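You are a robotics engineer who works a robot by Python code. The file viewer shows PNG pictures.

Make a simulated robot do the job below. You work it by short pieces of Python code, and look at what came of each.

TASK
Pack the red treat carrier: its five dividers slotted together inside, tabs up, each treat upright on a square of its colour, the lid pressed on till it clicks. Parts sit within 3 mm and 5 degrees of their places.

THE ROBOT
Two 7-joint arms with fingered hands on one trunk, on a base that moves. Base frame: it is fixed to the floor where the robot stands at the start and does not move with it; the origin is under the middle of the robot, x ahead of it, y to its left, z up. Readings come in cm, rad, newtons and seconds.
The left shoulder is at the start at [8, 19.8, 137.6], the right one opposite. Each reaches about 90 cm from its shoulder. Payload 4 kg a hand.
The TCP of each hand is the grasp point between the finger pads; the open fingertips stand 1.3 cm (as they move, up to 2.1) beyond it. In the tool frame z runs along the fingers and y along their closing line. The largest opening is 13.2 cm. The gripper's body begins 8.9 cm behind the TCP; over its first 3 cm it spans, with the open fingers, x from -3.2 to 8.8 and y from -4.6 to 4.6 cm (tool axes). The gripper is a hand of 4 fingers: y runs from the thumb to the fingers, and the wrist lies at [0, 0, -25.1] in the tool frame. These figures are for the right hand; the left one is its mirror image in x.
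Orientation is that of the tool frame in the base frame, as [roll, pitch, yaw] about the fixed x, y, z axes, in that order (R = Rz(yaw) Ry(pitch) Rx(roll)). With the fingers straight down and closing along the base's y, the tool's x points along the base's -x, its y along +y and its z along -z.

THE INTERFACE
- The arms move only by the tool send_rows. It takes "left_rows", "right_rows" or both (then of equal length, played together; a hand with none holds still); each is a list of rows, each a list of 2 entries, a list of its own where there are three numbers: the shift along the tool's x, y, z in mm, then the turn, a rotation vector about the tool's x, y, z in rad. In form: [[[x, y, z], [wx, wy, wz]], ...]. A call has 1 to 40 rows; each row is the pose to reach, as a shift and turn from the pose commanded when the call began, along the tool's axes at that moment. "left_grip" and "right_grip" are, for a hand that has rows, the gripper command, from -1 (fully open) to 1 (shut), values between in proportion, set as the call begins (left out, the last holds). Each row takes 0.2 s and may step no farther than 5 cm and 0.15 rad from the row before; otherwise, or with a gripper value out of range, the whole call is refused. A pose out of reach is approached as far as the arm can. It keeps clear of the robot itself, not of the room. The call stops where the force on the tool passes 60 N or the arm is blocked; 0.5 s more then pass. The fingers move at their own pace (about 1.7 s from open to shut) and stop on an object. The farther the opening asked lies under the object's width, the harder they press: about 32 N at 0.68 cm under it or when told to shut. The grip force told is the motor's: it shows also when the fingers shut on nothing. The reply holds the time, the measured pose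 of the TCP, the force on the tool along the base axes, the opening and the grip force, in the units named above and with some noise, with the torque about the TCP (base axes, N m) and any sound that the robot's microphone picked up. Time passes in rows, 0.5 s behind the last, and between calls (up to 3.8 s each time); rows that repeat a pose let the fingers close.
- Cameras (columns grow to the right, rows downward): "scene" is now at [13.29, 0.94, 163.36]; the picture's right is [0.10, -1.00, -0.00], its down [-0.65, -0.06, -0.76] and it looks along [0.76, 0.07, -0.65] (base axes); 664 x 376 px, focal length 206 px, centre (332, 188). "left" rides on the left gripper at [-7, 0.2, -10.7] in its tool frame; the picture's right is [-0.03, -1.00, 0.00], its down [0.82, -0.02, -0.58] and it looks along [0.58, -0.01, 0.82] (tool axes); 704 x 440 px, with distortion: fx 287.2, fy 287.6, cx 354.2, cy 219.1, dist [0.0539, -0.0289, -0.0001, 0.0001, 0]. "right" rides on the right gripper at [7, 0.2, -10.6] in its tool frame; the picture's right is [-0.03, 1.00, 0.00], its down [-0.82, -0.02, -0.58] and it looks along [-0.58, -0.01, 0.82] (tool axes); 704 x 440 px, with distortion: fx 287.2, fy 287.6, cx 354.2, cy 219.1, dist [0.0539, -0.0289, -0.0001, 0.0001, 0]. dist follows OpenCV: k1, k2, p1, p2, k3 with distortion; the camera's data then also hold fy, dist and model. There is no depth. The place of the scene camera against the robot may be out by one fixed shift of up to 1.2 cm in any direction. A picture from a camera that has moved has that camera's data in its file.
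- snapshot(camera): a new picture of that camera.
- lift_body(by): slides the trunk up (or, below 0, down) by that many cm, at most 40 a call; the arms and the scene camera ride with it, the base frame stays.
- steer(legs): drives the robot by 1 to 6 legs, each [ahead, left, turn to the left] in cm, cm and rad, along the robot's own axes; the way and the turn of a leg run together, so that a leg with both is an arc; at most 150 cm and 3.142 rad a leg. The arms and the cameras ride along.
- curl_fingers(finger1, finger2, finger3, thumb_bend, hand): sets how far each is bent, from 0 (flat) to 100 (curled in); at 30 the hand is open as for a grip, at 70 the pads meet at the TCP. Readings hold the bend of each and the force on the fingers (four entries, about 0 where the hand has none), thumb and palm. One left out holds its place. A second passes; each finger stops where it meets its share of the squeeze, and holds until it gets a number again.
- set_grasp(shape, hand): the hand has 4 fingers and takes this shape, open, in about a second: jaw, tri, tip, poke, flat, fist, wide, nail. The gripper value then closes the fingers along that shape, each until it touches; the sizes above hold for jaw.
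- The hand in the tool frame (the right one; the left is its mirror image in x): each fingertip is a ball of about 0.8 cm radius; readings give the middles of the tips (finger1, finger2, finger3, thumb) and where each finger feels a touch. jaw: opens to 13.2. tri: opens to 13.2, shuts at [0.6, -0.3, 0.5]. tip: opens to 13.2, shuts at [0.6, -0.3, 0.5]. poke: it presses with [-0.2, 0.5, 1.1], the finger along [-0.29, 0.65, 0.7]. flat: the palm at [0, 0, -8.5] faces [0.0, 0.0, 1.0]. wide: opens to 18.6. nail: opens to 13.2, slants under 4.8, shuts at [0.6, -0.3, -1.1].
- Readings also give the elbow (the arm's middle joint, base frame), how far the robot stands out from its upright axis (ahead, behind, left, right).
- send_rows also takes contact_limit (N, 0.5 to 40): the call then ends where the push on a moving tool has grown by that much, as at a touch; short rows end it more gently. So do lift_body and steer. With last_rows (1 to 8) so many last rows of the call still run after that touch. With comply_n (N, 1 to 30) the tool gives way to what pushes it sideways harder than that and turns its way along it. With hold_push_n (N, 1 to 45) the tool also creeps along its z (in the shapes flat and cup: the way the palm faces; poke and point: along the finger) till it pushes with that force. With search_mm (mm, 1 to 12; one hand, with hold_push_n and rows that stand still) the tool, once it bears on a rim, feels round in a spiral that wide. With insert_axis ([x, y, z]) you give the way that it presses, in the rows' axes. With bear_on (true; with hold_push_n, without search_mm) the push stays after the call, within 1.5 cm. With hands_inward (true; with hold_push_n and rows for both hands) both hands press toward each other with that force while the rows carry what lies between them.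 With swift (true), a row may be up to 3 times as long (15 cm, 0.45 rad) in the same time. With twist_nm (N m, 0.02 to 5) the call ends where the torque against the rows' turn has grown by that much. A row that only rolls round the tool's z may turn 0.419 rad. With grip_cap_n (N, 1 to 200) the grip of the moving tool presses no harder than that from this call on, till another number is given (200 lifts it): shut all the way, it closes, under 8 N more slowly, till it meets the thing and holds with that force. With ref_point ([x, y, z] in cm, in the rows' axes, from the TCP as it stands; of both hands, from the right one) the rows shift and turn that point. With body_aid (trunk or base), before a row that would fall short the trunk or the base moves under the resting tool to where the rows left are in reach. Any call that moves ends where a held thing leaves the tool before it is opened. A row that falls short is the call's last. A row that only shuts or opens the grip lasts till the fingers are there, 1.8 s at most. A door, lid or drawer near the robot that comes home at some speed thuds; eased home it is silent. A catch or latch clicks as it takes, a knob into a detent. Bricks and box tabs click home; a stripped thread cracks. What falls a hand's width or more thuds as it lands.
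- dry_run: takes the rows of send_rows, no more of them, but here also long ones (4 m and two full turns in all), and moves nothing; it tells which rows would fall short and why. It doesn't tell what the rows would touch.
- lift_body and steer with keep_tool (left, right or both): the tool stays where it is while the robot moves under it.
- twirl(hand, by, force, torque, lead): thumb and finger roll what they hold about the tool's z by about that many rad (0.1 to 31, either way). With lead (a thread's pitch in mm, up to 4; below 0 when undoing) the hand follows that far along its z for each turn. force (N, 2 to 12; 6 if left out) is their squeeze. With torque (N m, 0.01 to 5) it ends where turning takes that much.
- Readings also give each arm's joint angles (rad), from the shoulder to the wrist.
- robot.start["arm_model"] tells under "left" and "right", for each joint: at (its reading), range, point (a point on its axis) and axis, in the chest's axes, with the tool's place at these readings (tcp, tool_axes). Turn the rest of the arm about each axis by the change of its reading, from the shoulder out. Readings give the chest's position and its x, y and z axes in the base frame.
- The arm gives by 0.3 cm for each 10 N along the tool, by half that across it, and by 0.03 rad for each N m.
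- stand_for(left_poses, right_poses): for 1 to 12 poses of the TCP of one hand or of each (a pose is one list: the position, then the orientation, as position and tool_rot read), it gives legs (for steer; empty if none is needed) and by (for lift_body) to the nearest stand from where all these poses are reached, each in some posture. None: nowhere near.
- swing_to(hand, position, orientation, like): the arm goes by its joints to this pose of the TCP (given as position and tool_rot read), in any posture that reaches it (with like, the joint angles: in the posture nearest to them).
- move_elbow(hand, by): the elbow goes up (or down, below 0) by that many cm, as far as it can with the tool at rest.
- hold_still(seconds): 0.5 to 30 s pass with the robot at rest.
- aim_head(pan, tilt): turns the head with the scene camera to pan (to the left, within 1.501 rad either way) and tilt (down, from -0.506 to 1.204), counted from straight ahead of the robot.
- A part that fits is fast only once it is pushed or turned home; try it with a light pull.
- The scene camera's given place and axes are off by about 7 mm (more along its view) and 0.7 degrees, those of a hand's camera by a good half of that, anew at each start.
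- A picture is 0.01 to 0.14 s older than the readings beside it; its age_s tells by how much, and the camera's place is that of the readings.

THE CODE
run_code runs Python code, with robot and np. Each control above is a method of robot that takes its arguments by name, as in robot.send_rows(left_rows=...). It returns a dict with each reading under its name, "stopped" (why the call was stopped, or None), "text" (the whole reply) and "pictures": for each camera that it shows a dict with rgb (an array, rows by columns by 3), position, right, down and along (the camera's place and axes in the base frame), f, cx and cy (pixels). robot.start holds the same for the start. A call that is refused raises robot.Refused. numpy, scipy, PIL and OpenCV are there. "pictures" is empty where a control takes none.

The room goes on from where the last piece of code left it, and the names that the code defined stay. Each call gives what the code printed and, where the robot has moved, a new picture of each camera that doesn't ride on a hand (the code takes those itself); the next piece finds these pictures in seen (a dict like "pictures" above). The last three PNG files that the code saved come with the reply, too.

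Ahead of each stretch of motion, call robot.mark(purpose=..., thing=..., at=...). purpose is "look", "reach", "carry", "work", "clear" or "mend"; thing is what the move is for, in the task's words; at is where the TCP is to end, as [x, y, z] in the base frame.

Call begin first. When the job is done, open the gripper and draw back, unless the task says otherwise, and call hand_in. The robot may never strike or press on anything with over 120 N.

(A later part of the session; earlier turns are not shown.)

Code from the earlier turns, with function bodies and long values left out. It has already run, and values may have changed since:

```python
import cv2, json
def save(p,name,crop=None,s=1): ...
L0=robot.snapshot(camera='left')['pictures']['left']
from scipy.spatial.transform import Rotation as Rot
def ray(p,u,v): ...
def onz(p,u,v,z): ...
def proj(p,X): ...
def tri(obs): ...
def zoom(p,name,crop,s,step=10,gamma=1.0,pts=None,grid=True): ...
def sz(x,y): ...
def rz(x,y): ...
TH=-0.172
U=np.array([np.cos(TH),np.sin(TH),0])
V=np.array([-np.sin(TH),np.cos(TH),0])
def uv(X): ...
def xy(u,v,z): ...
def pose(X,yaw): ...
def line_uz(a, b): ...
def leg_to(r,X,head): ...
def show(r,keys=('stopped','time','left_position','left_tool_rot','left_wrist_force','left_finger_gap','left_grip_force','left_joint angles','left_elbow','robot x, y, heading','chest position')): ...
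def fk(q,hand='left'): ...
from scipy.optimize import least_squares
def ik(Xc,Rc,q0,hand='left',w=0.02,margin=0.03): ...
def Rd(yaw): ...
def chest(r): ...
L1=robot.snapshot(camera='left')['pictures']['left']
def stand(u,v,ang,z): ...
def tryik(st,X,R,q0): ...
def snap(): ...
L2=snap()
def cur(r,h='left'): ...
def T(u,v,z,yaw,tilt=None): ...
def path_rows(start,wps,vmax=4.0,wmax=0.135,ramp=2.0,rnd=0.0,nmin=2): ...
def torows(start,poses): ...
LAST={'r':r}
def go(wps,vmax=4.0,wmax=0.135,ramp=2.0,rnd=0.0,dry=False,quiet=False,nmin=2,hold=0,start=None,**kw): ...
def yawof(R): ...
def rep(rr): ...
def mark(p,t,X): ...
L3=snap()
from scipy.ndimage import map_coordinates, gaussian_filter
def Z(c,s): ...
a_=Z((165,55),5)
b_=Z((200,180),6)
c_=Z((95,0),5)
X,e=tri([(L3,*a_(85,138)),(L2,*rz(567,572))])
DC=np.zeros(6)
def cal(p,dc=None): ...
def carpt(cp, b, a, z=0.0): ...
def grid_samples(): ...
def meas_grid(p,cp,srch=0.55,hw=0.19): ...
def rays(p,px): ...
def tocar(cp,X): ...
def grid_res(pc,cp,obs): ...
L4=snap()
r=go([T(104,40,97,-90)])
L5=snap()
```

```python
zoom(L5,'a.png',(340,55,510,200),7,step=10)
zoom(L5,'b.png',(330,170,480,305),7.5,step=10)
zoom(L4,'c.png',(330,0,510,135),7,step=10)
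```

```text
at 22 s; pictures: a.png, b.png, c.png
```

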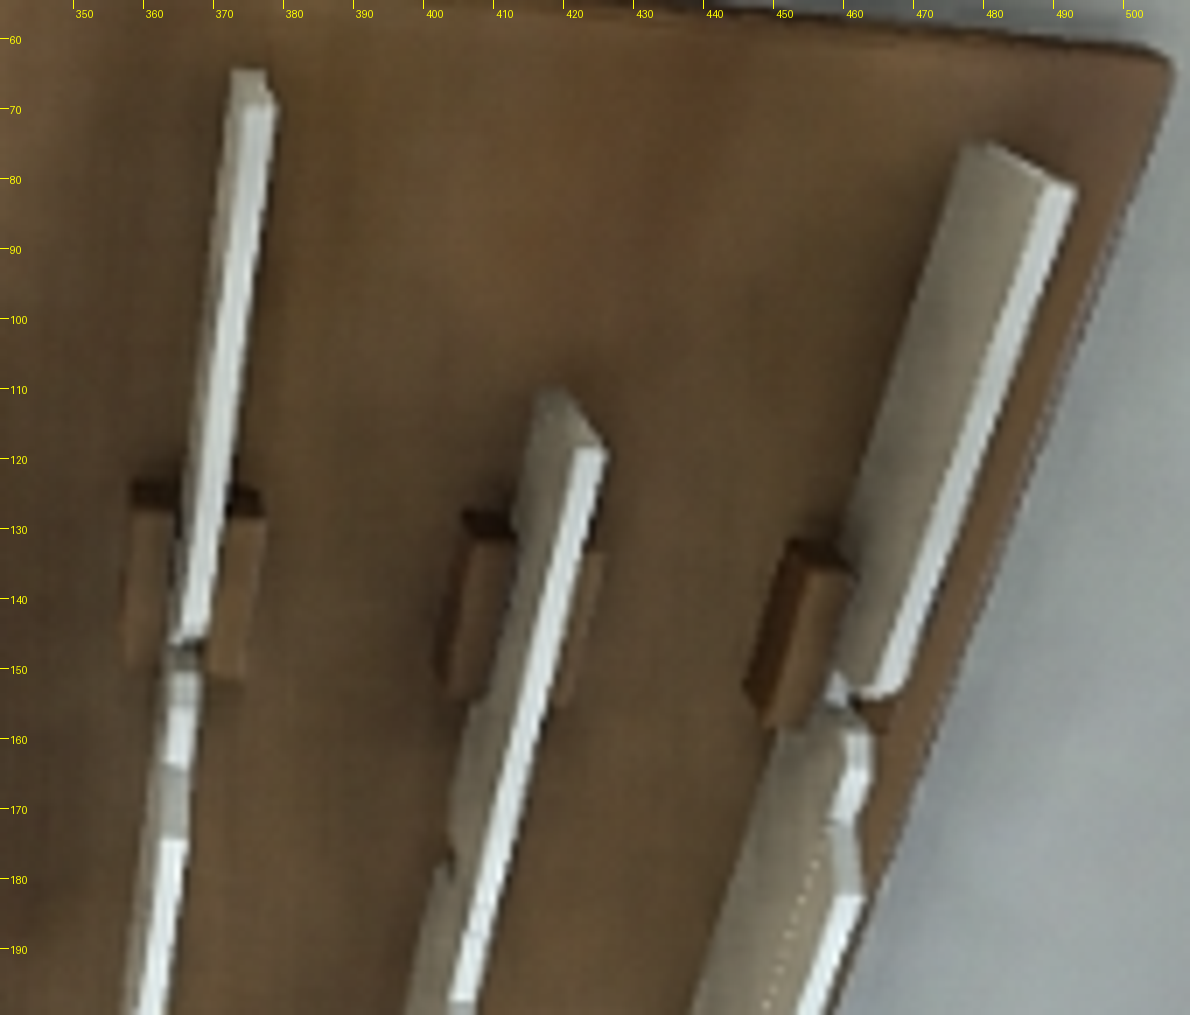

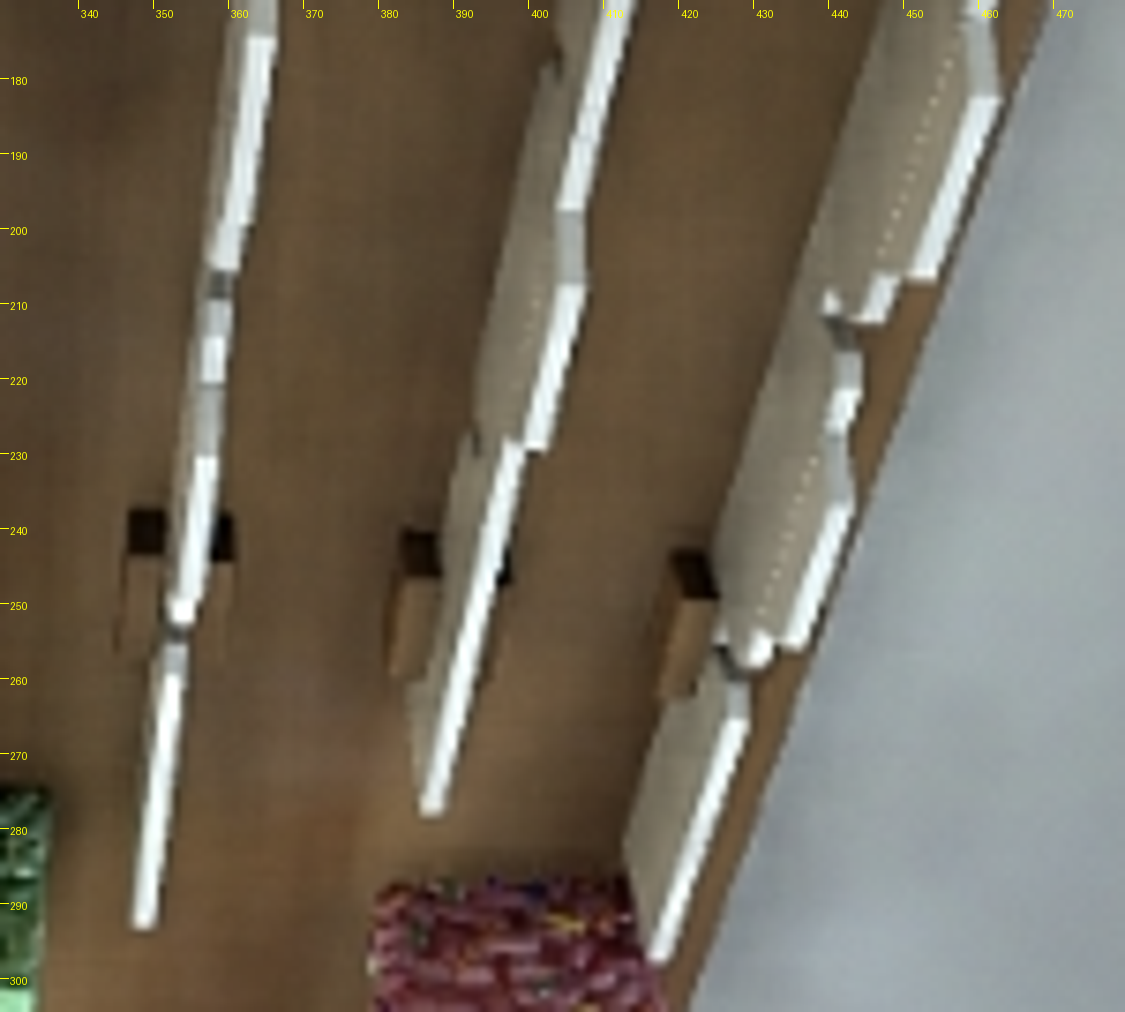

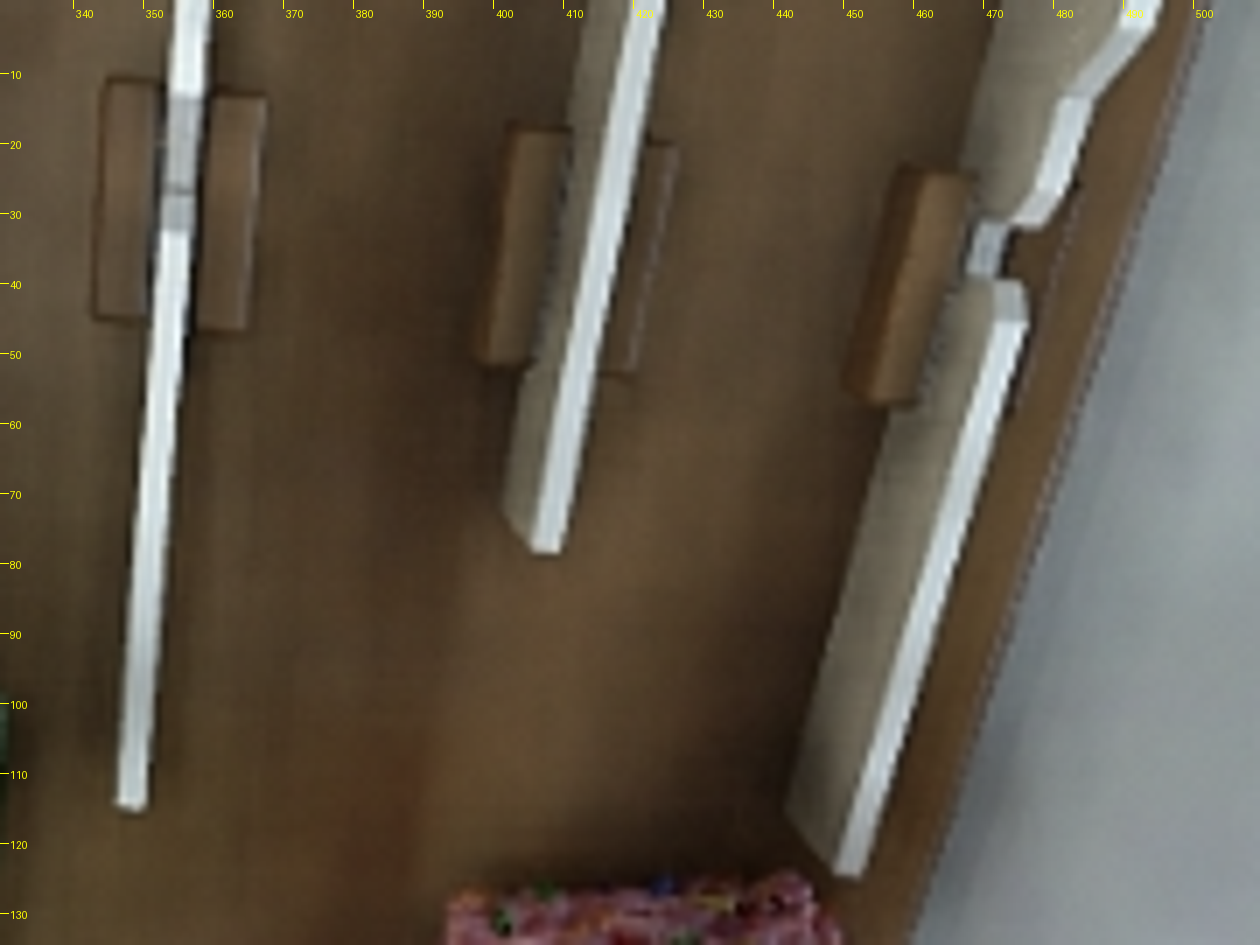

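```python
zoom(L5,'a.png',(245,85,345,285),5,step=10)
zoom(L4,'b.png',(210,0,330,80),8,step=10)
```

```text
at 22 s; pictures: a.png, b.png
```

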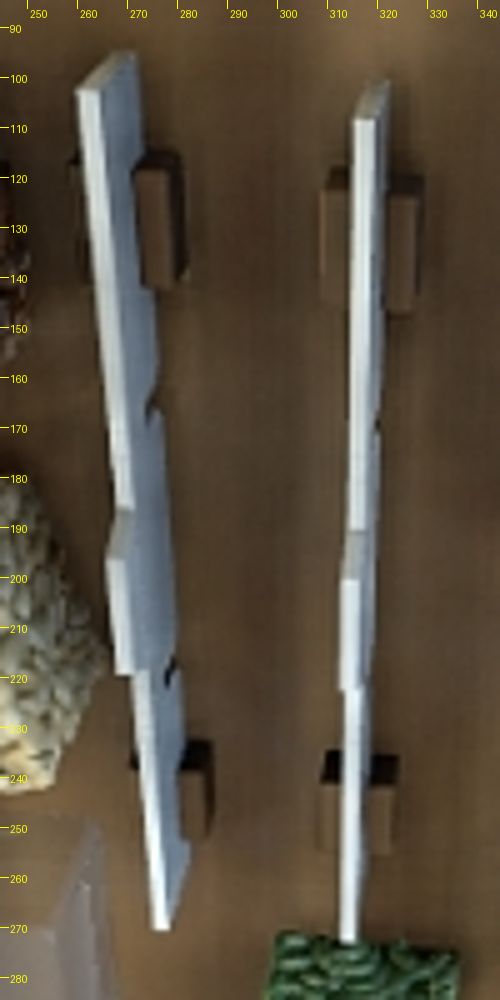

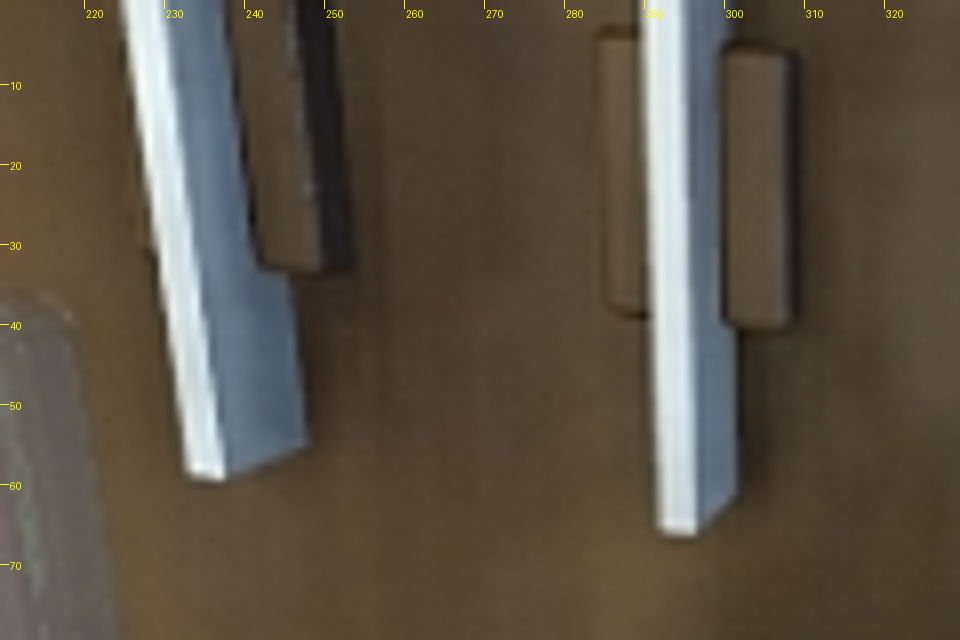

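```python
cp=np.array([80.23,-23.03,82.27,0.0,5.85,5.85])
GO=[(p,meas_grid(p,cp)) for p in (L2,L3)]
print([len(o) for _,o in GO],[np.median(o[:,4]) for _,o in GO])
A5=Z((340,55),7);B5=Z((330,170),7.5);C4=Z((330,0),7);a5=Z((245,85),5);b4=Z((210,0),8)
PT={'D3e':[(L5,*B5(145,928)),(L4,*C4(131,810))],'D4e':[(L5,*B5(431,815)),(L4,*C4(545,553))],'D5e':[(L5,*B5(657,963)),(L4,*C4(848,877))],
'D1e':[(L5,*a5(161,930)),(L4,*b4(206,479))],'D5slot':[(L5,*B5(737,720)),(L4,*C4(1010,320))],'D1b':[(L5,*a5(190,868)),(L4,*b4(309,444))],
'board':[(L5,*rz(783,781)),(L4,*rz(806,636))]}
def bundle(GO,PT,cp,dc0,fixz=True):
    names=list(PT);X0=[tri([(cal(p,dc0),u,v) for p,u,v in PT[n]])[0] for n in names]
    def f(x):
        dc=x[:6];c=x[6:12];res=[dc[:3]/0.4,dc[3:]/0.007]
        for p,o in GO: res.append(grid_res(cal(p,dc),c,o)/0.02/np.sqrt(len(o)/12))
        for i,n in enumerate(names):
            for p,u,v in PT[n]: res.append((proj(cal(p,dc),x[12+3*i:15+3*i])[0]-[u,v])/0.6)
        return np.concatenate(res)
    s=least_squares(f,np.r_[dc0,cp,np.ravel(X0)],loss='soft_l1');cov=np.linalg.inv(s.jac.T@s.jac)
    return s.x[:6],s.x[6:12],{n:s.x[12+3*i:15+3*i] for i,n in enumerate(names)},np.sqrt(np.diag(cov))[:12]
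dc,cp1,XP,sd=bundle(GO,PT,cp,DC)
np.set_printoptions(precision=3)
print(dc,cp1,sd);print({k:uv(v) for k,v in XP.items()})
for p,o in GO: print(np.std(grid_res(cal(p,dc),cp1,o)))
# fingertips overlay
p,R=cur(r);tips=[p+R@np.array(t) for t in r['left_fingertips']]
pts=[]
for t in tips:
    pc=cal(L5,dc);d=t-pc['position'];d/=np.linalg.norm(d);e1=np.cross(d,[0,0,1]);e1/=np.linalg.norm(e1);e2=np.cross(d,e1)
    pts+=list(proj(pc,[t+0.8*(np.cos(a)*e1+np.sin(a)*e2) for a in np.arange(0,6.28,.5)]))
zoom(L3,'a.png',(110,120,240,270),6,pts=pts,gamma=.6);zoom(L3,'b.png',(470,130,600,280),6,pts=pts,gamma=.6)
print('cam in tool',R.T@(L5['position']-p),R.T@(cal(L5,dc)['position']-p))
```

```text
[99, 119] [np.float64(0.3419509930904201), np.float64(0.3406946197166281)]
[ 0.136 -0.285 -0.182 -0.004 -0.001  0.001] [ 80.326 -23.059  81.918  -0.009   5.925   5.918] [0.215 0.417 0.425 0.004 0.002 0.002 0.103 0.022 0.815 0.002 0.134 0.13 ]
{'D3e': array([103.696,  20.873,  85.343]), 'D4e': array([107.892,  23.494,  85.367]), 'D5e': array([111.701,  20.296,  85.343]), 'D1e': array([95.868, 24.368, 85.344]), 'D5slot': array([112.053,  25.556,  85.379]), 'D1b': array([96.177, 24.441, 83.464]), 'board': array([111.607,  -7.67 ,  82.691])}
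0.008335775861063347
0.01168004947165124
cam in tool [ -7.02    0.174 -10.379] [ -7.362   0.047 -10.363]
at 22 s; pictures: a.png, b.png
```

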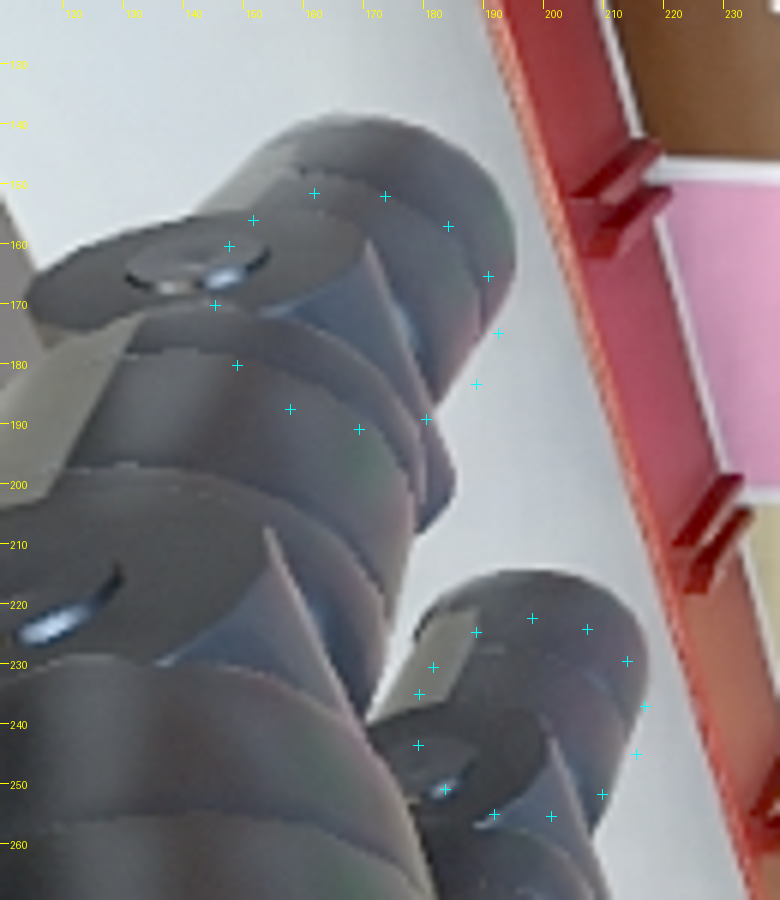

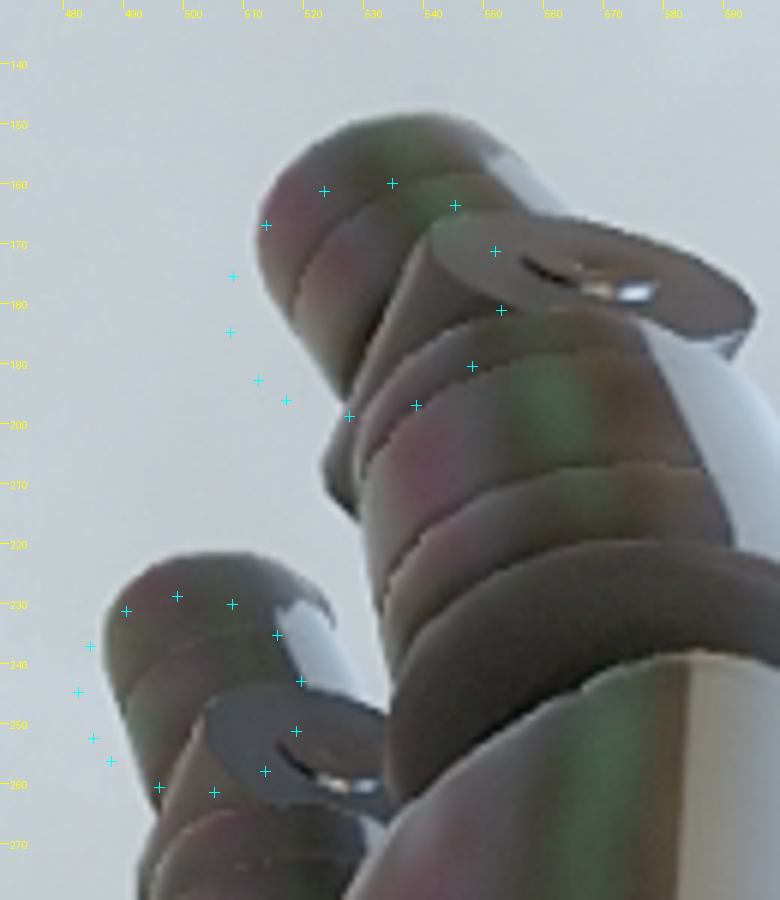

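```python
def camR(p):
    Rm=np.array([p['right'],p['down'],p['along']]).T;Uu,_,Vt=np.linalg.svd(Rm);return Uu@Vt
p0,R0_=cur(robot.start);MT=R0_.T@(L0['position']-p0);MR=R0_.T@camR(L0);print(MT,MR)
r1=robot.start
def toolof(p):
    R=camR(p)@MR.T;return np.array(p['position'])-R@MT,R
for p in(L1,L2,L3,L4,L5):
    a,R=toolof(p);print(uv(a),yawof(R),np.degrees(uv(R[:,2])[:2]))
print(snap()['position'],snap()['position'],snap()['position'],L5['position'])
# silhouettes of the four tips (from L3 zooms)
za=Z((110,120),6);zb=Z((470,130),6)
SIL={0:[za(*q) for q in[(300,125),(360,114),(420,128),(480,168),(512,225),(515,275)]],
1:[za(*q) for q in[(440,600),(490,575),(540,569),(600,585),(638,625),(648,675)]],
3:[zb(*q) for q in[(258,245),(268,195),(310,150),(365,120),(425,112),(480,130)]],
2:[zb(*q) for q in[(104,650),(112,605),(150,570),(205,552),(260,558),(310,585)]]}
TIP=np.array(r['left_fingertips'])
CT=dict(L0);CT['position']=MT;CT['right'],CT['down'],CT['along']=MR.T
def silres(dc,rad):
    pc=cal(CT,dc);out=[]
    for k,px in SIL.items():
        d=rays(pc,px);d/=np.linalg.norm(d,axis=1)[:,None];w=TIP[k]-pc['position']
        out.append(np.linalg.norm(np.cross(d,w),axis=1)-rad)
    return np.array(out)
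print(silres(np.zeros(6),.8));print(silres(dc,.8))
s=least_squares(lambda x:np.r_[silres(x[:6],x[6]).ravel()/0.03,x[:3]/.4,x[3:6]/.007],np.r_[dc,.8]);print(s.x,silres(s.x[:6],s.x[6]))
```

```text
[ -7.019   0.189 -10.637] [[-0.025  0.816  0.578]
 [-1.    -0.021 -0.013]
 [ 0.002 -0.578  0.816]]
[ 38.061 -36.886  98.451] 88.44822366730052 [-0.105  0.069]
[ 70.886 -33.885  98.671] 110.92933227312821 [-0.208  0.073]
[ 84.045 -13.898  96.961] -89.93841906952507 [ 0.2   -0.063]
[104.127  19.904  97.494] -90.07336983758819 [-0.087  0.232]
[103.811  39.79   96.929] -89.94706479293633 [0.066 0.2  ]
[110.08  28.35 107.59] [110.08  28.35 107.59] [110.08  28.35 107.59] [110.08  28.35 107.59]
[[ 0.136  0.117  0.067  0.006 -0.063 -0.092]
 [ 0.193  0.096  0.013 -0.074 -0.153 -0.176]
 [-0.021  0.028  0.041  0.078  0.098  0.078]
 [-0.016 -0.004 -0.033 -0.021  0.006  0.057]]
[[ 0.388  0.403  0.357  0.256  0.095 -0.05 ]
 [ 0.343  0.305  0.252  0.159  0.014 -0.137]
 [-0.132  0.047  0.185  0.311  0.385  0.387]
 [-0.17  -0.023  0.09   0.212  0.291  0.343]]
[-0.012  0.189  0.231  0.015  0.005 -0.001  0.831] [[-0.025  0.009  0.021  0.036  0.03   0.028]
 [ 0.022 -0.012 -0.023 -0.017 -0.031 -0.043]
 [-0.014  0.019  0.008  0.022  0.023 -0.01 ]
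 [-0.013  0.013 -0.014 -0.018 -0.016  0.005]]
at 22 s; pictures: none, as the robot has not moved
```

```python
def bundle(GO,PT,cp,dc0,ws=0.12,pn=0.05,rn=0.0012):
    names=list(PT);X0=[tri([(cal(p,dc0),u,v) for p,u,v in PT[n]])[0] for n in names]
    pics=[]
    for p in [g[0] for g in GO]+[o[0] for n in names for o in PT[n]]:
        if not any(p is q for q in pics): pics.append(p)
    ix=lambda p:[i for i,q in enumerate(pics) if q is p][0];n0=12+3*len(names)
    def f(x):
        dc=x[:6];c=x[6:12];e=x[n0:].reshape(-1,6);res=[dc[:3]/0.3,dc[3:]/0.005,silres(dc,.83).ravel()/ws/2,e[:,:3].ravel()/pn,e[:,3:].ravel()/rn,[(c[4]-c[5])/0.02]]
        C=[cal(p,dc+e[i]) for i,p in enumerate(pics)]
        for p,o in GO: res.append(grid_res(C[ix(p)],c,o)/0.015/np.sqrt(len(o)/20))
        for i,n in enumerate(names):
            for p,u,v in PT[n]: res.append((proj(C[ix(p)],x[12+3*i:15+3*i])[0]-[u,v])/0.5)
        return np.concatenate(res)
    s=least_squares(f,np.r_[dc0,cp,np.ravel(X0),np.zeros(6*len(pics))],x_scale='jac');cov=np.linalg.inv(s.jac.T@s.jac)
    return s.x[:6],s.x[6:12],{n:s.x[12+3*i:15+3*i] for i,n in enumerate(names)},np.sqrt(np.diag(cov))[:12],s.x[n0:].reshape(-1,6),s.cost
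dc,cp1,XP,sd,ee,cost=bundle(GO,PT,cp,np.zeros(6));print(dc,cp1,sd,cost);print(ee);print({k:uv(v) for k,v in XP.items()})
DC=dc;cp=cp1
zt=np.mean([XP[k][2] for k in('D3e','D4e','D5e','D1e')]);P5=cal(L5)
ends={'D1':(a5(88,90),a5(161,930)),'D2':(a5(364,118),a5(348,941)),'D3':(A5(260,104),B5(145,928)),'D4':(A5(592,450),B5(431,815)),'D5':(A5(1060,184),B5(657,963))}
DV={}
for k,(e1,e2) in ends.items():
    a,b=onz(P5,*e1,zt),onz(P5,*e2,zt);DV[k]=(a,b);print(k,uv(a),uv(b),'len',np.linalg.norm(a-b),'mid',uv((a+b)/2),'yaw',np.degrees(np.arctan2((b-a)@V,(b-a)@U)))
def onplane(pc,px,X0,n):
    o,d=ray(pc,*px);return o+d*((X0-o)@n)/(d@n)
a,b=DV['D5'];ax=(b-a)/np.linalg.norm(b-a);n=np.cross(ax,[0,0,1]);m=(a+b)/2
for nm,px in [('tab1 top a',B5(985,97)),('tab1 top b',B5(922,280)),('tab1 base',A5(843,822)),('tab2 a',B5(842,508)),('tab2 b',B5(793,648)),('slot top',A5(892,685)),('slot top2',A5(855,775)),('slot bottom',A5(836,690)),('end bottom',A5(975,145))]:
    X=onplane(P5,px,m,n);print(nm,(X-m)@ax,X[2])
print('thick',np.linalg.norm(onz(P5,*A5(247,104),zt)-onz(P5,*A5(275,104),zt)))
a,b=DV['D1'];ax=(b-a)/np.linalg.norm(b-a);n=np.cross(ax,[0,0,1]);m=(a+b)/2
for nm,px in [('tab a',a5(115,560)),('tab b',a5(124,675)),('base',a5(124,510))]:
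    X=onplane(P5,px,m,n);print(nm,(X-m)@ax,X[2])
P3=cal(L3);P2=cal(L2)
for nm,o in [('inner NR',[(P3,*b_(266,700)),(P2,*c_(1300,533))]),('inner NL',[(P3,*a_(88,141)),(P2,*rz(565,570))])]:
    X,e=tri(o);print(nm,tocar(cp,X),e)
for px in [b_(303,605),b_(1135,622)]: print('floor corner',tocar(cp,onz(P3,*px,cp[2])))
```

```text
[ 0.027 -0.057  0.105 -0.003 -0.003  0.001] [ 80.234 -23.093  82.342  -0.009   5.808   5.799] [0.074 0.072 0.129 0.002 0.002 0.003 0.048 0.042 0.159 0.003 0.034 0.031] 8.874897553485344
[[-0.013 -0.029  0.02   0.001 -0.     0.   ]
 [-0.016  0.014 -0.031 -0.001 -0.    -0.   ]
 [ 0.002 -0.001  0.002  0.     0.     0.   ]
 [-0.002  0.001 -0.002  0.    -0.    -0.   ]]
{'D3e': array([103.56 ,  20.529,  85.213]), 'D4e': array([107.761,  23.151,  85.237]), 'D5e': array([111.571,  19.948,  85.205]), 'D1e': array([95.73 , 24.034, 85.231]), 'D5slot': array([111.924,  25.212,  85.249]), 'D1b': array([96.034, 24.108, 83.348]), 'board': array([111.461,  -8.073,  82.508])}
D1 [96.977 41.282 85.221] [95.741 24.027 85.221] len 17.298943438213396 mid [96.359 32.654 85.221] yaw -94.0971848401177
D2 [100.983  41.016  85.221] [99.752 23.776 85.221] len 17.283692677044957 mid [100.368  32.396  85.221] yaw -94.08483586951792
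D3 [105.198  43.647  85.221] [103.58   20.537  85.221] len 23.166238626458874 mid [104.389  32.092  85.221] yaw -94.00715224578114
D4 [109.012  40.426  85.221] [107.764  23.131  85.221] len 17.339658726621384 mid [108.388  31.779  85.221] yaw -94.12607844456683
D5 [113.214  43.069  85.221] [111.557  19.966  85.221] len 23.16221475027008 mid [112.385  31.517  85.221] yaw -94.10149993319598
tab1 top a -4.103101131883544 86.13847673104287
tab1 top b -1.7186495846706493 86.17512764510737
tab1 base -4.6527495189199035 85.30833433660547
tab2 a 1.7124361471090839 86.16802681395582
tab2 b 4.1075099023306 86.15489165532048
slot top -6.3980340714180866 85.3535457986547
slot top2 -5.211647820896967 85.19802710914732
slot bottom -5.730069583091243 83.87796692910558
end bottom -11.553046620602522 82.81158231564334
thick 0.2747026436981314
tab a -1.2165339319552344 86.14694596254026
tab b 1.1401161480734179 86.24683062589163
base -1.7477321983613914 85.3423850281058
inner NR [[ -8.837 -11.635   2.392]] [0.09, 0.09]
inner NL [[-8.813 11.567  2.281]] [0.04, 0.04]
floor corner [[ -8.72  -11.547   0.   ]]
floor corner [[  8.762 -11.555   0.   ]]
at 22 s; pictures: none, as the robot has not moved
```

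```python
def sync():
    p=snap();LAST['pose']=toolof(p);return p
def now():
    return toolof(snap())
st=now()
go([T(112.4,31.5,85.7,-94)],dry=True,start=st)
go([T(90,-10,93,-90),T(86,-32,86,-90)],dry=True,start=st)
for X in [xy(112.4,31.5,85.7),xy(86,-32,86),xy(104.4,32,85.7)]:
  for dz in(0,-5):
    c,Rc=chest(r);q,e,el=tryik((c+[0,0,dz],Rc),X,Rd(TH-np.pi/2),r['left_joint angles']);print(dz,q,round(e,2),el)
```

```text
7 every row is in reach
left fingertips at the last pose, as now bent (base frame): [[109.4, 15.4, 85.5], [108.5, 11.9, 85.5], [122.9, 8.3, 85.5], [123.7, 11.8, 85.5]]
21 every row is in reach
left fingertips at the last pose, as now bent (base frame): [[72.2, -43.1, 86.0], [71.6, -46.7, 86.0], [86.2, -49.2, 86.0], [86.8, -45.7, 86.0]]
0 [ 1.464  0.781  0.191  0.491  2.596  1.759 -0.801] 0.0 [ 83.452  23.877 117.756]
-5 [ 1.464  0.687  0.36   0.575  2.488  1.981 -0.909] 0.0 [ 82.758  23.691 112.926]
0 [0.177 0.724 0.204 0.584 2.563 1.83  0.453] 0.0 [ 70.411  -6.079 116.496]
-5 [0.177 0.659 0.323 0.687 2.447 2.056 0.337] 0.0 [ 70.166  -5.681 111.669]
0 [ 1.515  0.268  0.577  0.821  2.452  2.047 -0.995] 0.0 [ 75.13   22.684 111.555]
-5 [ 1.515  0.236  0.695  0.86   2.336  2.243 -1.112] 0.0 [ 75.271  22.727 107.731]
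at 22 s; pictures: scene
```

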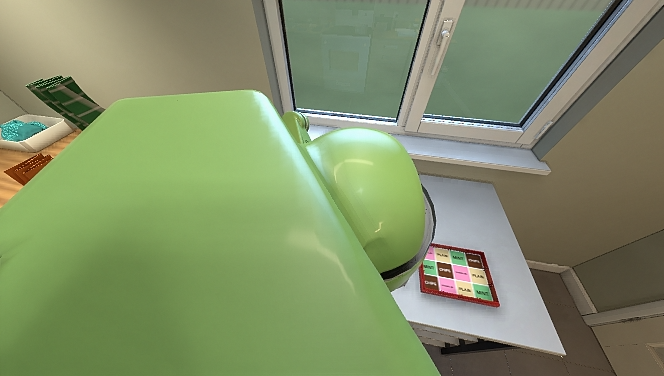

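```python
_go=go
def go(wps,start=None,**kw): return _go(wps,start=start or now(),**kw)
mark('reach','long divider',xy(104.39,32.09,85.7))
r=go([T(104.39,32.09,89.2,-94.05)],vmax=2.0,left_grip=0.72,grip_cap_n=15)
L6=snap();save(L6,'l.png',s=2);print(r['left_fingertips']);a,R=toolof(L6);print(uv(a),yawof(R))
```

```text
t 23.8 uvz [104.288  32.083  89.48 ] yaw -94.0 zax [ 0.067 -0.349] F [-0.493 -0.086  0.4  ] M [-0.006 -0.021  0.   ] gap 2.5 gf 0.1 q [1.524, 0.243, 0.658, 0.864, 2.37, 2.201, -1.161] el [ 75.065  22.804 112.63 ] chest 136.25 stop None
  EXTRA: ["left joints allow a turn about the tool's z of: [1.92, -4.189]"]
[[-1.74, 1.45, 0.58], [1.81, 1.49, 0.49], [1.77, -1.49, 0.48], [-1.84, -2.21, 0.49]]
[104.389  31.953  89.307] -93.96974258177352
at 24 s; pictures: scene, l.png
```

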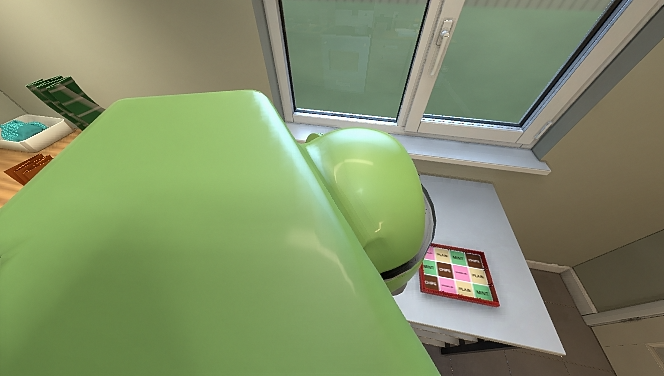

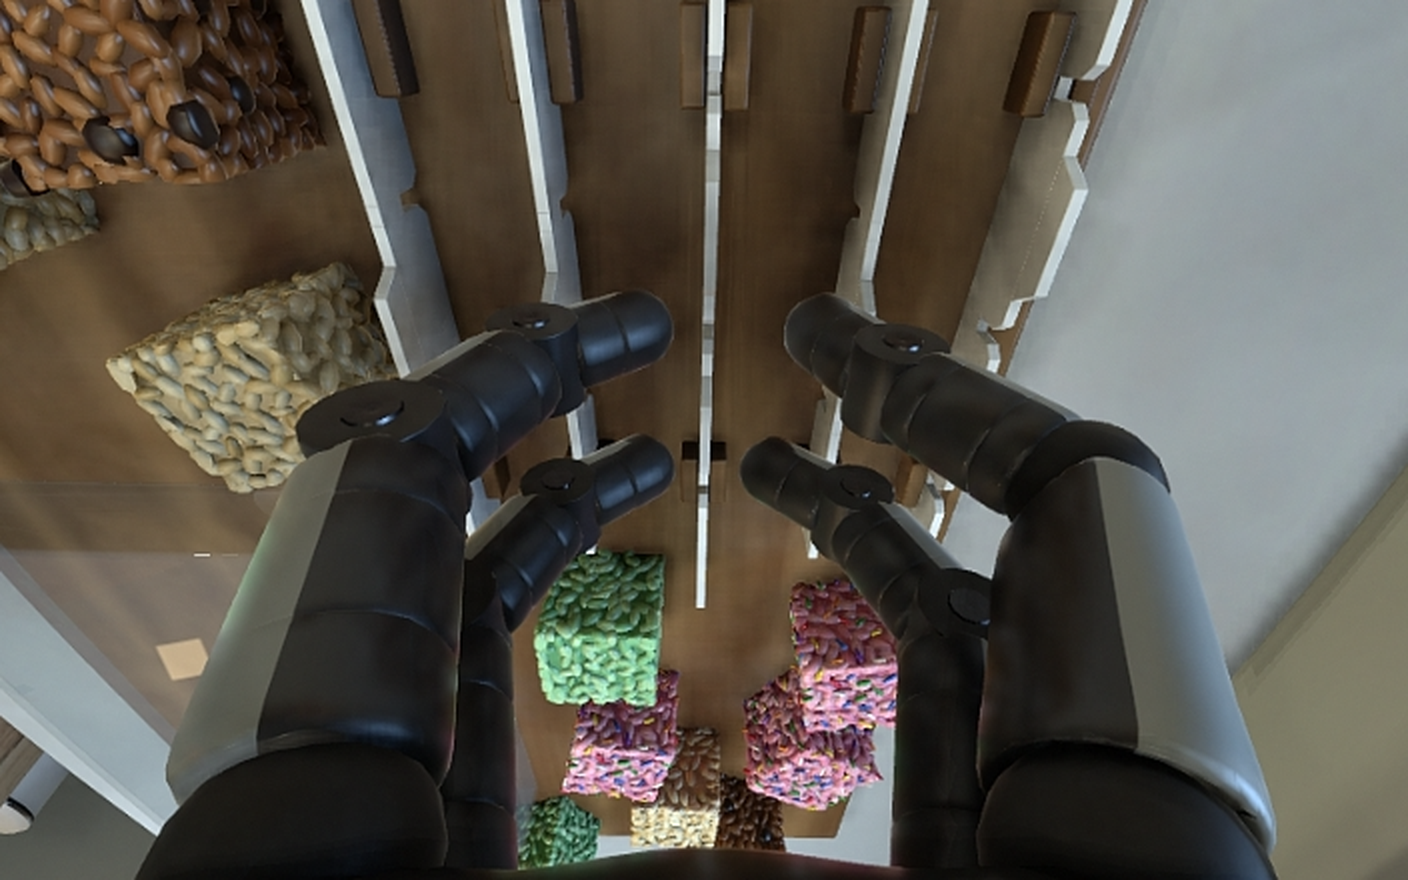

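```python
def tooltc(): return cal(CT)
for nm,px,x in [('dip',(530,321),-2.75),('pip',(372,410),-2.9),('dipT',(903,342),-2.75)]:
    print(nm,onplane(tooltc(),rz(*px),np.array([x,0,0]),np.array([1.,0,0])))
P6=cal(L6)
print([uv(onz(P6,*rz(*q),zt)) for q in [(716,5),(700.5,607)]])
a,b=DV['D3'];ax=(b-a)/np.linalg.norm(b-a);n=np.cross(ax,[0,0,1]);m=(a+b)/2
for q in [(716,5),(700.5,607)]:
    X=onz(P6,*rz(*q),zt);print((X-m)@ax,(X-m)@n)
zoom(L6,'a.png',(300,0,420,160),6)
zoom(L6,'b.png',(470,0,590,190),5)
```

```text
dip [-2.75   3.235 -1.097]
pip [-2.9    4.393 -4.264]
dipT [-2.75  -3.173 -1.605]
[array([104.821,  39.192,  85.221]), array([103.464,  20.461,  85.221])]
-7.112772794568028 0.06467594883767447
11.6668500944317 0.10948761766664994
at 24 s; pictures: a.png, b.png
```

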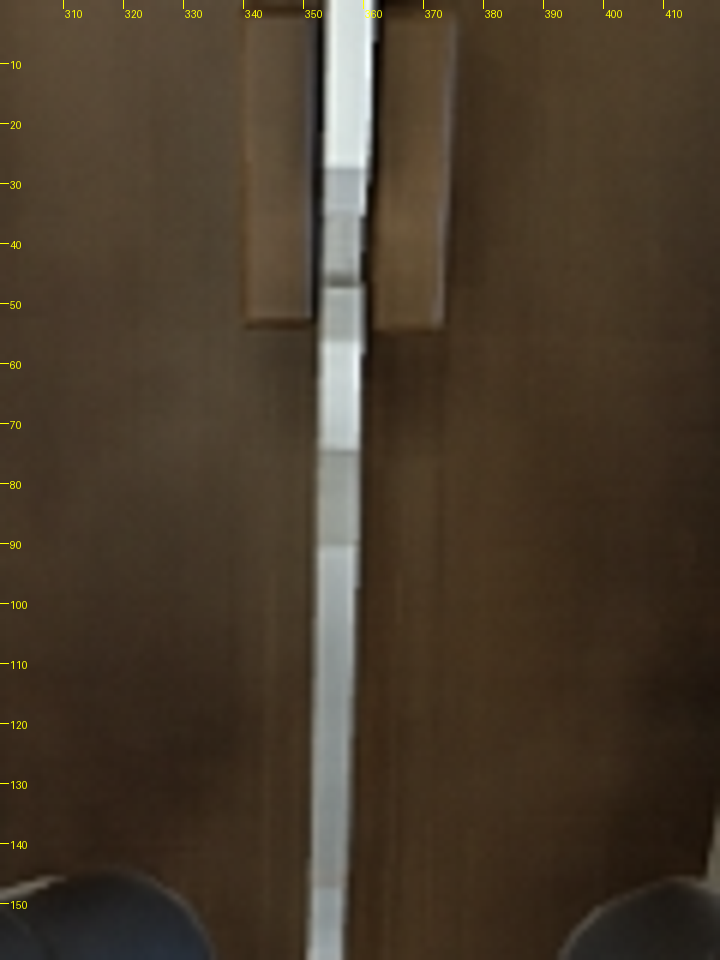

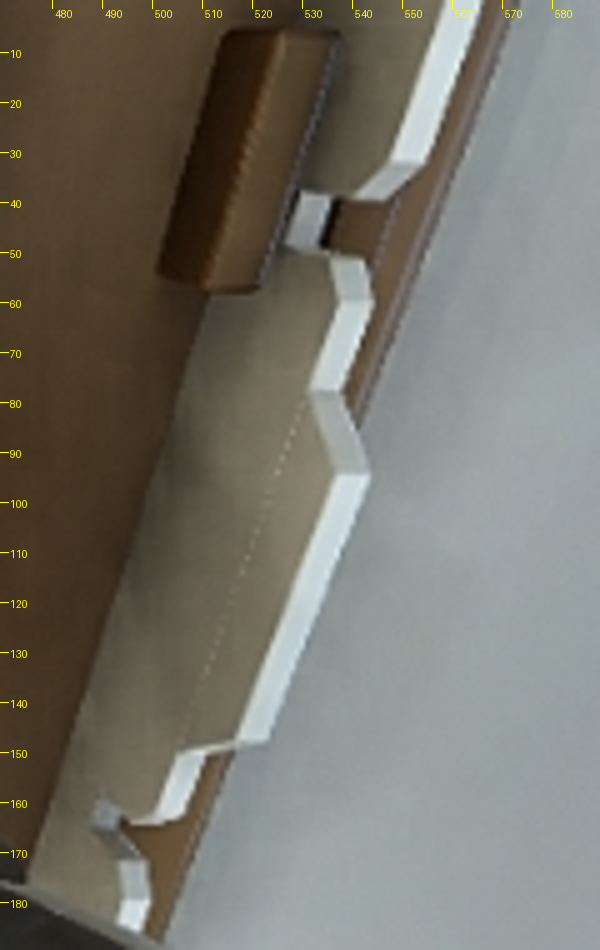

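```python
s1=[(onz(P6,356,y,zt)-m)@ax for y in (27.3,56.2)];print(s1,np.mean(s1))
r=go([T(104.31,32.06,86.05,-94.1)],vmax=1.0,ramp=1,contact_limit=5)
print(r['left_fingertips'],r['left_finger forces'])
def grip(g,n=1,**kw):
    rr=robot.send_rows(left_rows=[[[0,0,0],[0,0,0]]]*n,left_grip=g,**kw);rep(rr);print('  tips',rr['left_fingertips'],rr['left_finger forces']);return rr
if r['stopped'] is None:
    r=grip(1,grip_cap_n=15)
L7=snap();save(L7,'l.png',s=2)
```

```text
[np.float64(-6.285087945132613), np.float64(-5.249287601198492)] -5.767187773165553
t 25.8 uvz [104.283  32.112  86.23 ] yaw -93.9 zax [-0.19   0.243] F [ 0.137 -0.788 -0.5  ] M [-0.013  0.018 -0.03 ] gap 1.77 gf 0.0 q [1.52, 0.265, 0.571, 0.853, 2.429, 2.086, -1.091] el [ 75.147  22.565 111.43 ] chest 136.24 stop None
  EXTRA: ["left joints allow a turn about the tool's z of: [1.92, -4.189]"]
[[-1.83, 1.74, 0.51], [1.77, 1.68, 0.43], [1.76, -1.71, 0.49], [-1.8, -1.62, 0.48]] [0.0, 0.0, 0.0, 0.0, 0.0, 0.0]
t 27.3 uvz [104.327  32.089  86.18 ] yaw -93.9 zax [-0.19   0.243] F [0.737 0.432 0.5  ] M [0.   0.   0.05] gap 0.03 gf 15.2 q [1.52, 0.265, 0.569, 0.853, 2.429, 2.084, -1.089] el [ 75.147  22.565 111.43 ] chest 136.24 stop None
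  EXTRA: ["left joints allow a turn about the tool's z of: [1.92, -4.189]"]
  tips [[-1.85, 0.71, 0.51], [1.82, 0.72, 0.52], [1.74, -0.62, 0.54], [-1.8, -0.72, 0.36]] [13.8, 14.0, 14.9, 0.0, 13.7, 0.1]
at 27 s; pictures: scene, l.png
```

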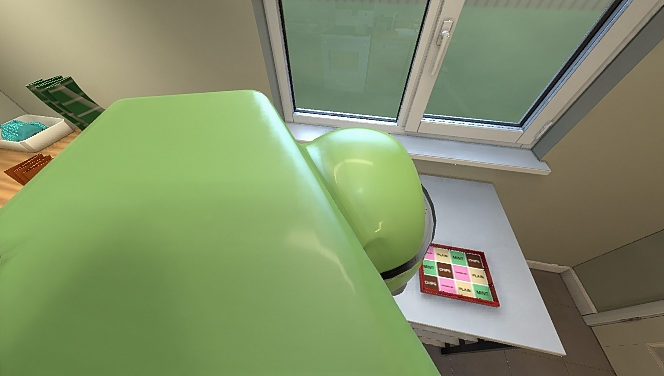

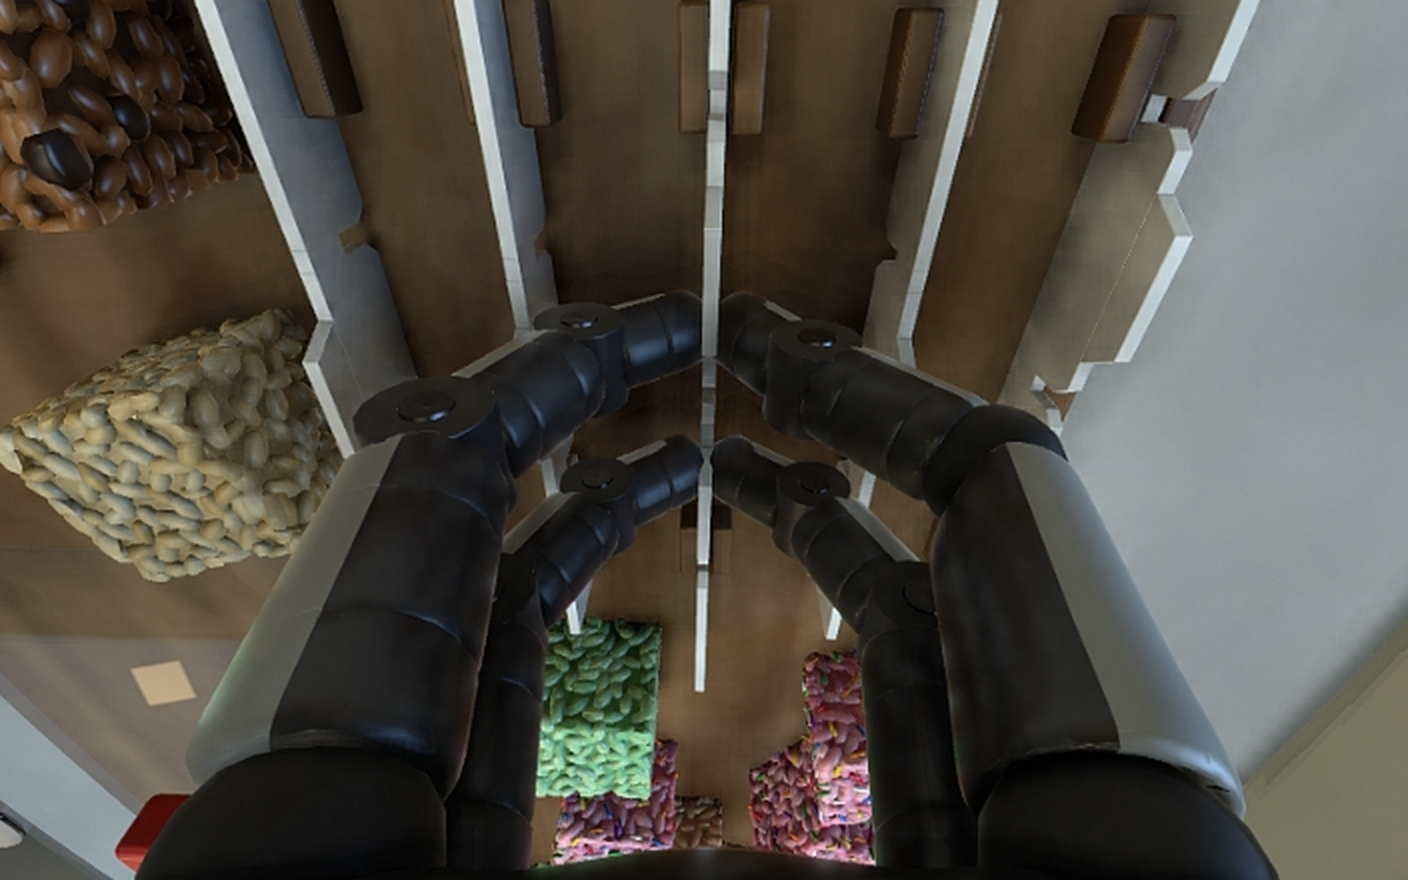

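```python
a,R=toolof(L7);print(uv(a))
tg=uv(carpt(cp,2.9,0.0));print(tg)
mark('carry','long divider',xy(tg[0],tg[1],85.7))
u0,v0,_=uv(a)
wp=[T(u0,v0,92,-94),T(102,24,95,-93),T(89,-12,94.5,-90.5),T(tg[0],tg[1],92,-90.5),T(tg[0],tg[1],89.2,-90.5)]
r=go(wp,vmax=3.0,rnd=0.9,ramp=3)
L8=snap();save(L8,'l.png',s=2);print(r['left_fingertips'],r['left_finger forces']);a,R=toolof(L8);print(uv(a),yawof(R))
```

```text
[104.332  31.992  86.02 ]
[ 83.134 -23.119  82.342]
t 33.6 uvz [ 82.673 -22.685  89.58 ] yaw -90.8 zax [ 0.029 -0.344] F [ 0.454  0.891 -0.3  ] M [ 0.021 -0.006 -0.04 ] gap 0.03 gf 15.4 q [0.222, 0.192, 0.49, 1.182, 2.258, 2.365, 0.087] el [ 65.882   2.807 109.29 ] chest 136.65 stop None
  EXTRA: ["left joints allow a turn about the tool's z of: [3.316, -2.967]"]
[[-1.78, 0.74, 0.38], [1.82, 0.72, 0.52], [1.74, -0.62, 0.54], [-1.8, -0.72, 0.36]] [13.1, 13.9, 13.9, 0.0, 13.1, 0.0]
[ 82.705 -22.811  89.481] -90.76448227862303
at 34 s; pictures: scene, l.png
```

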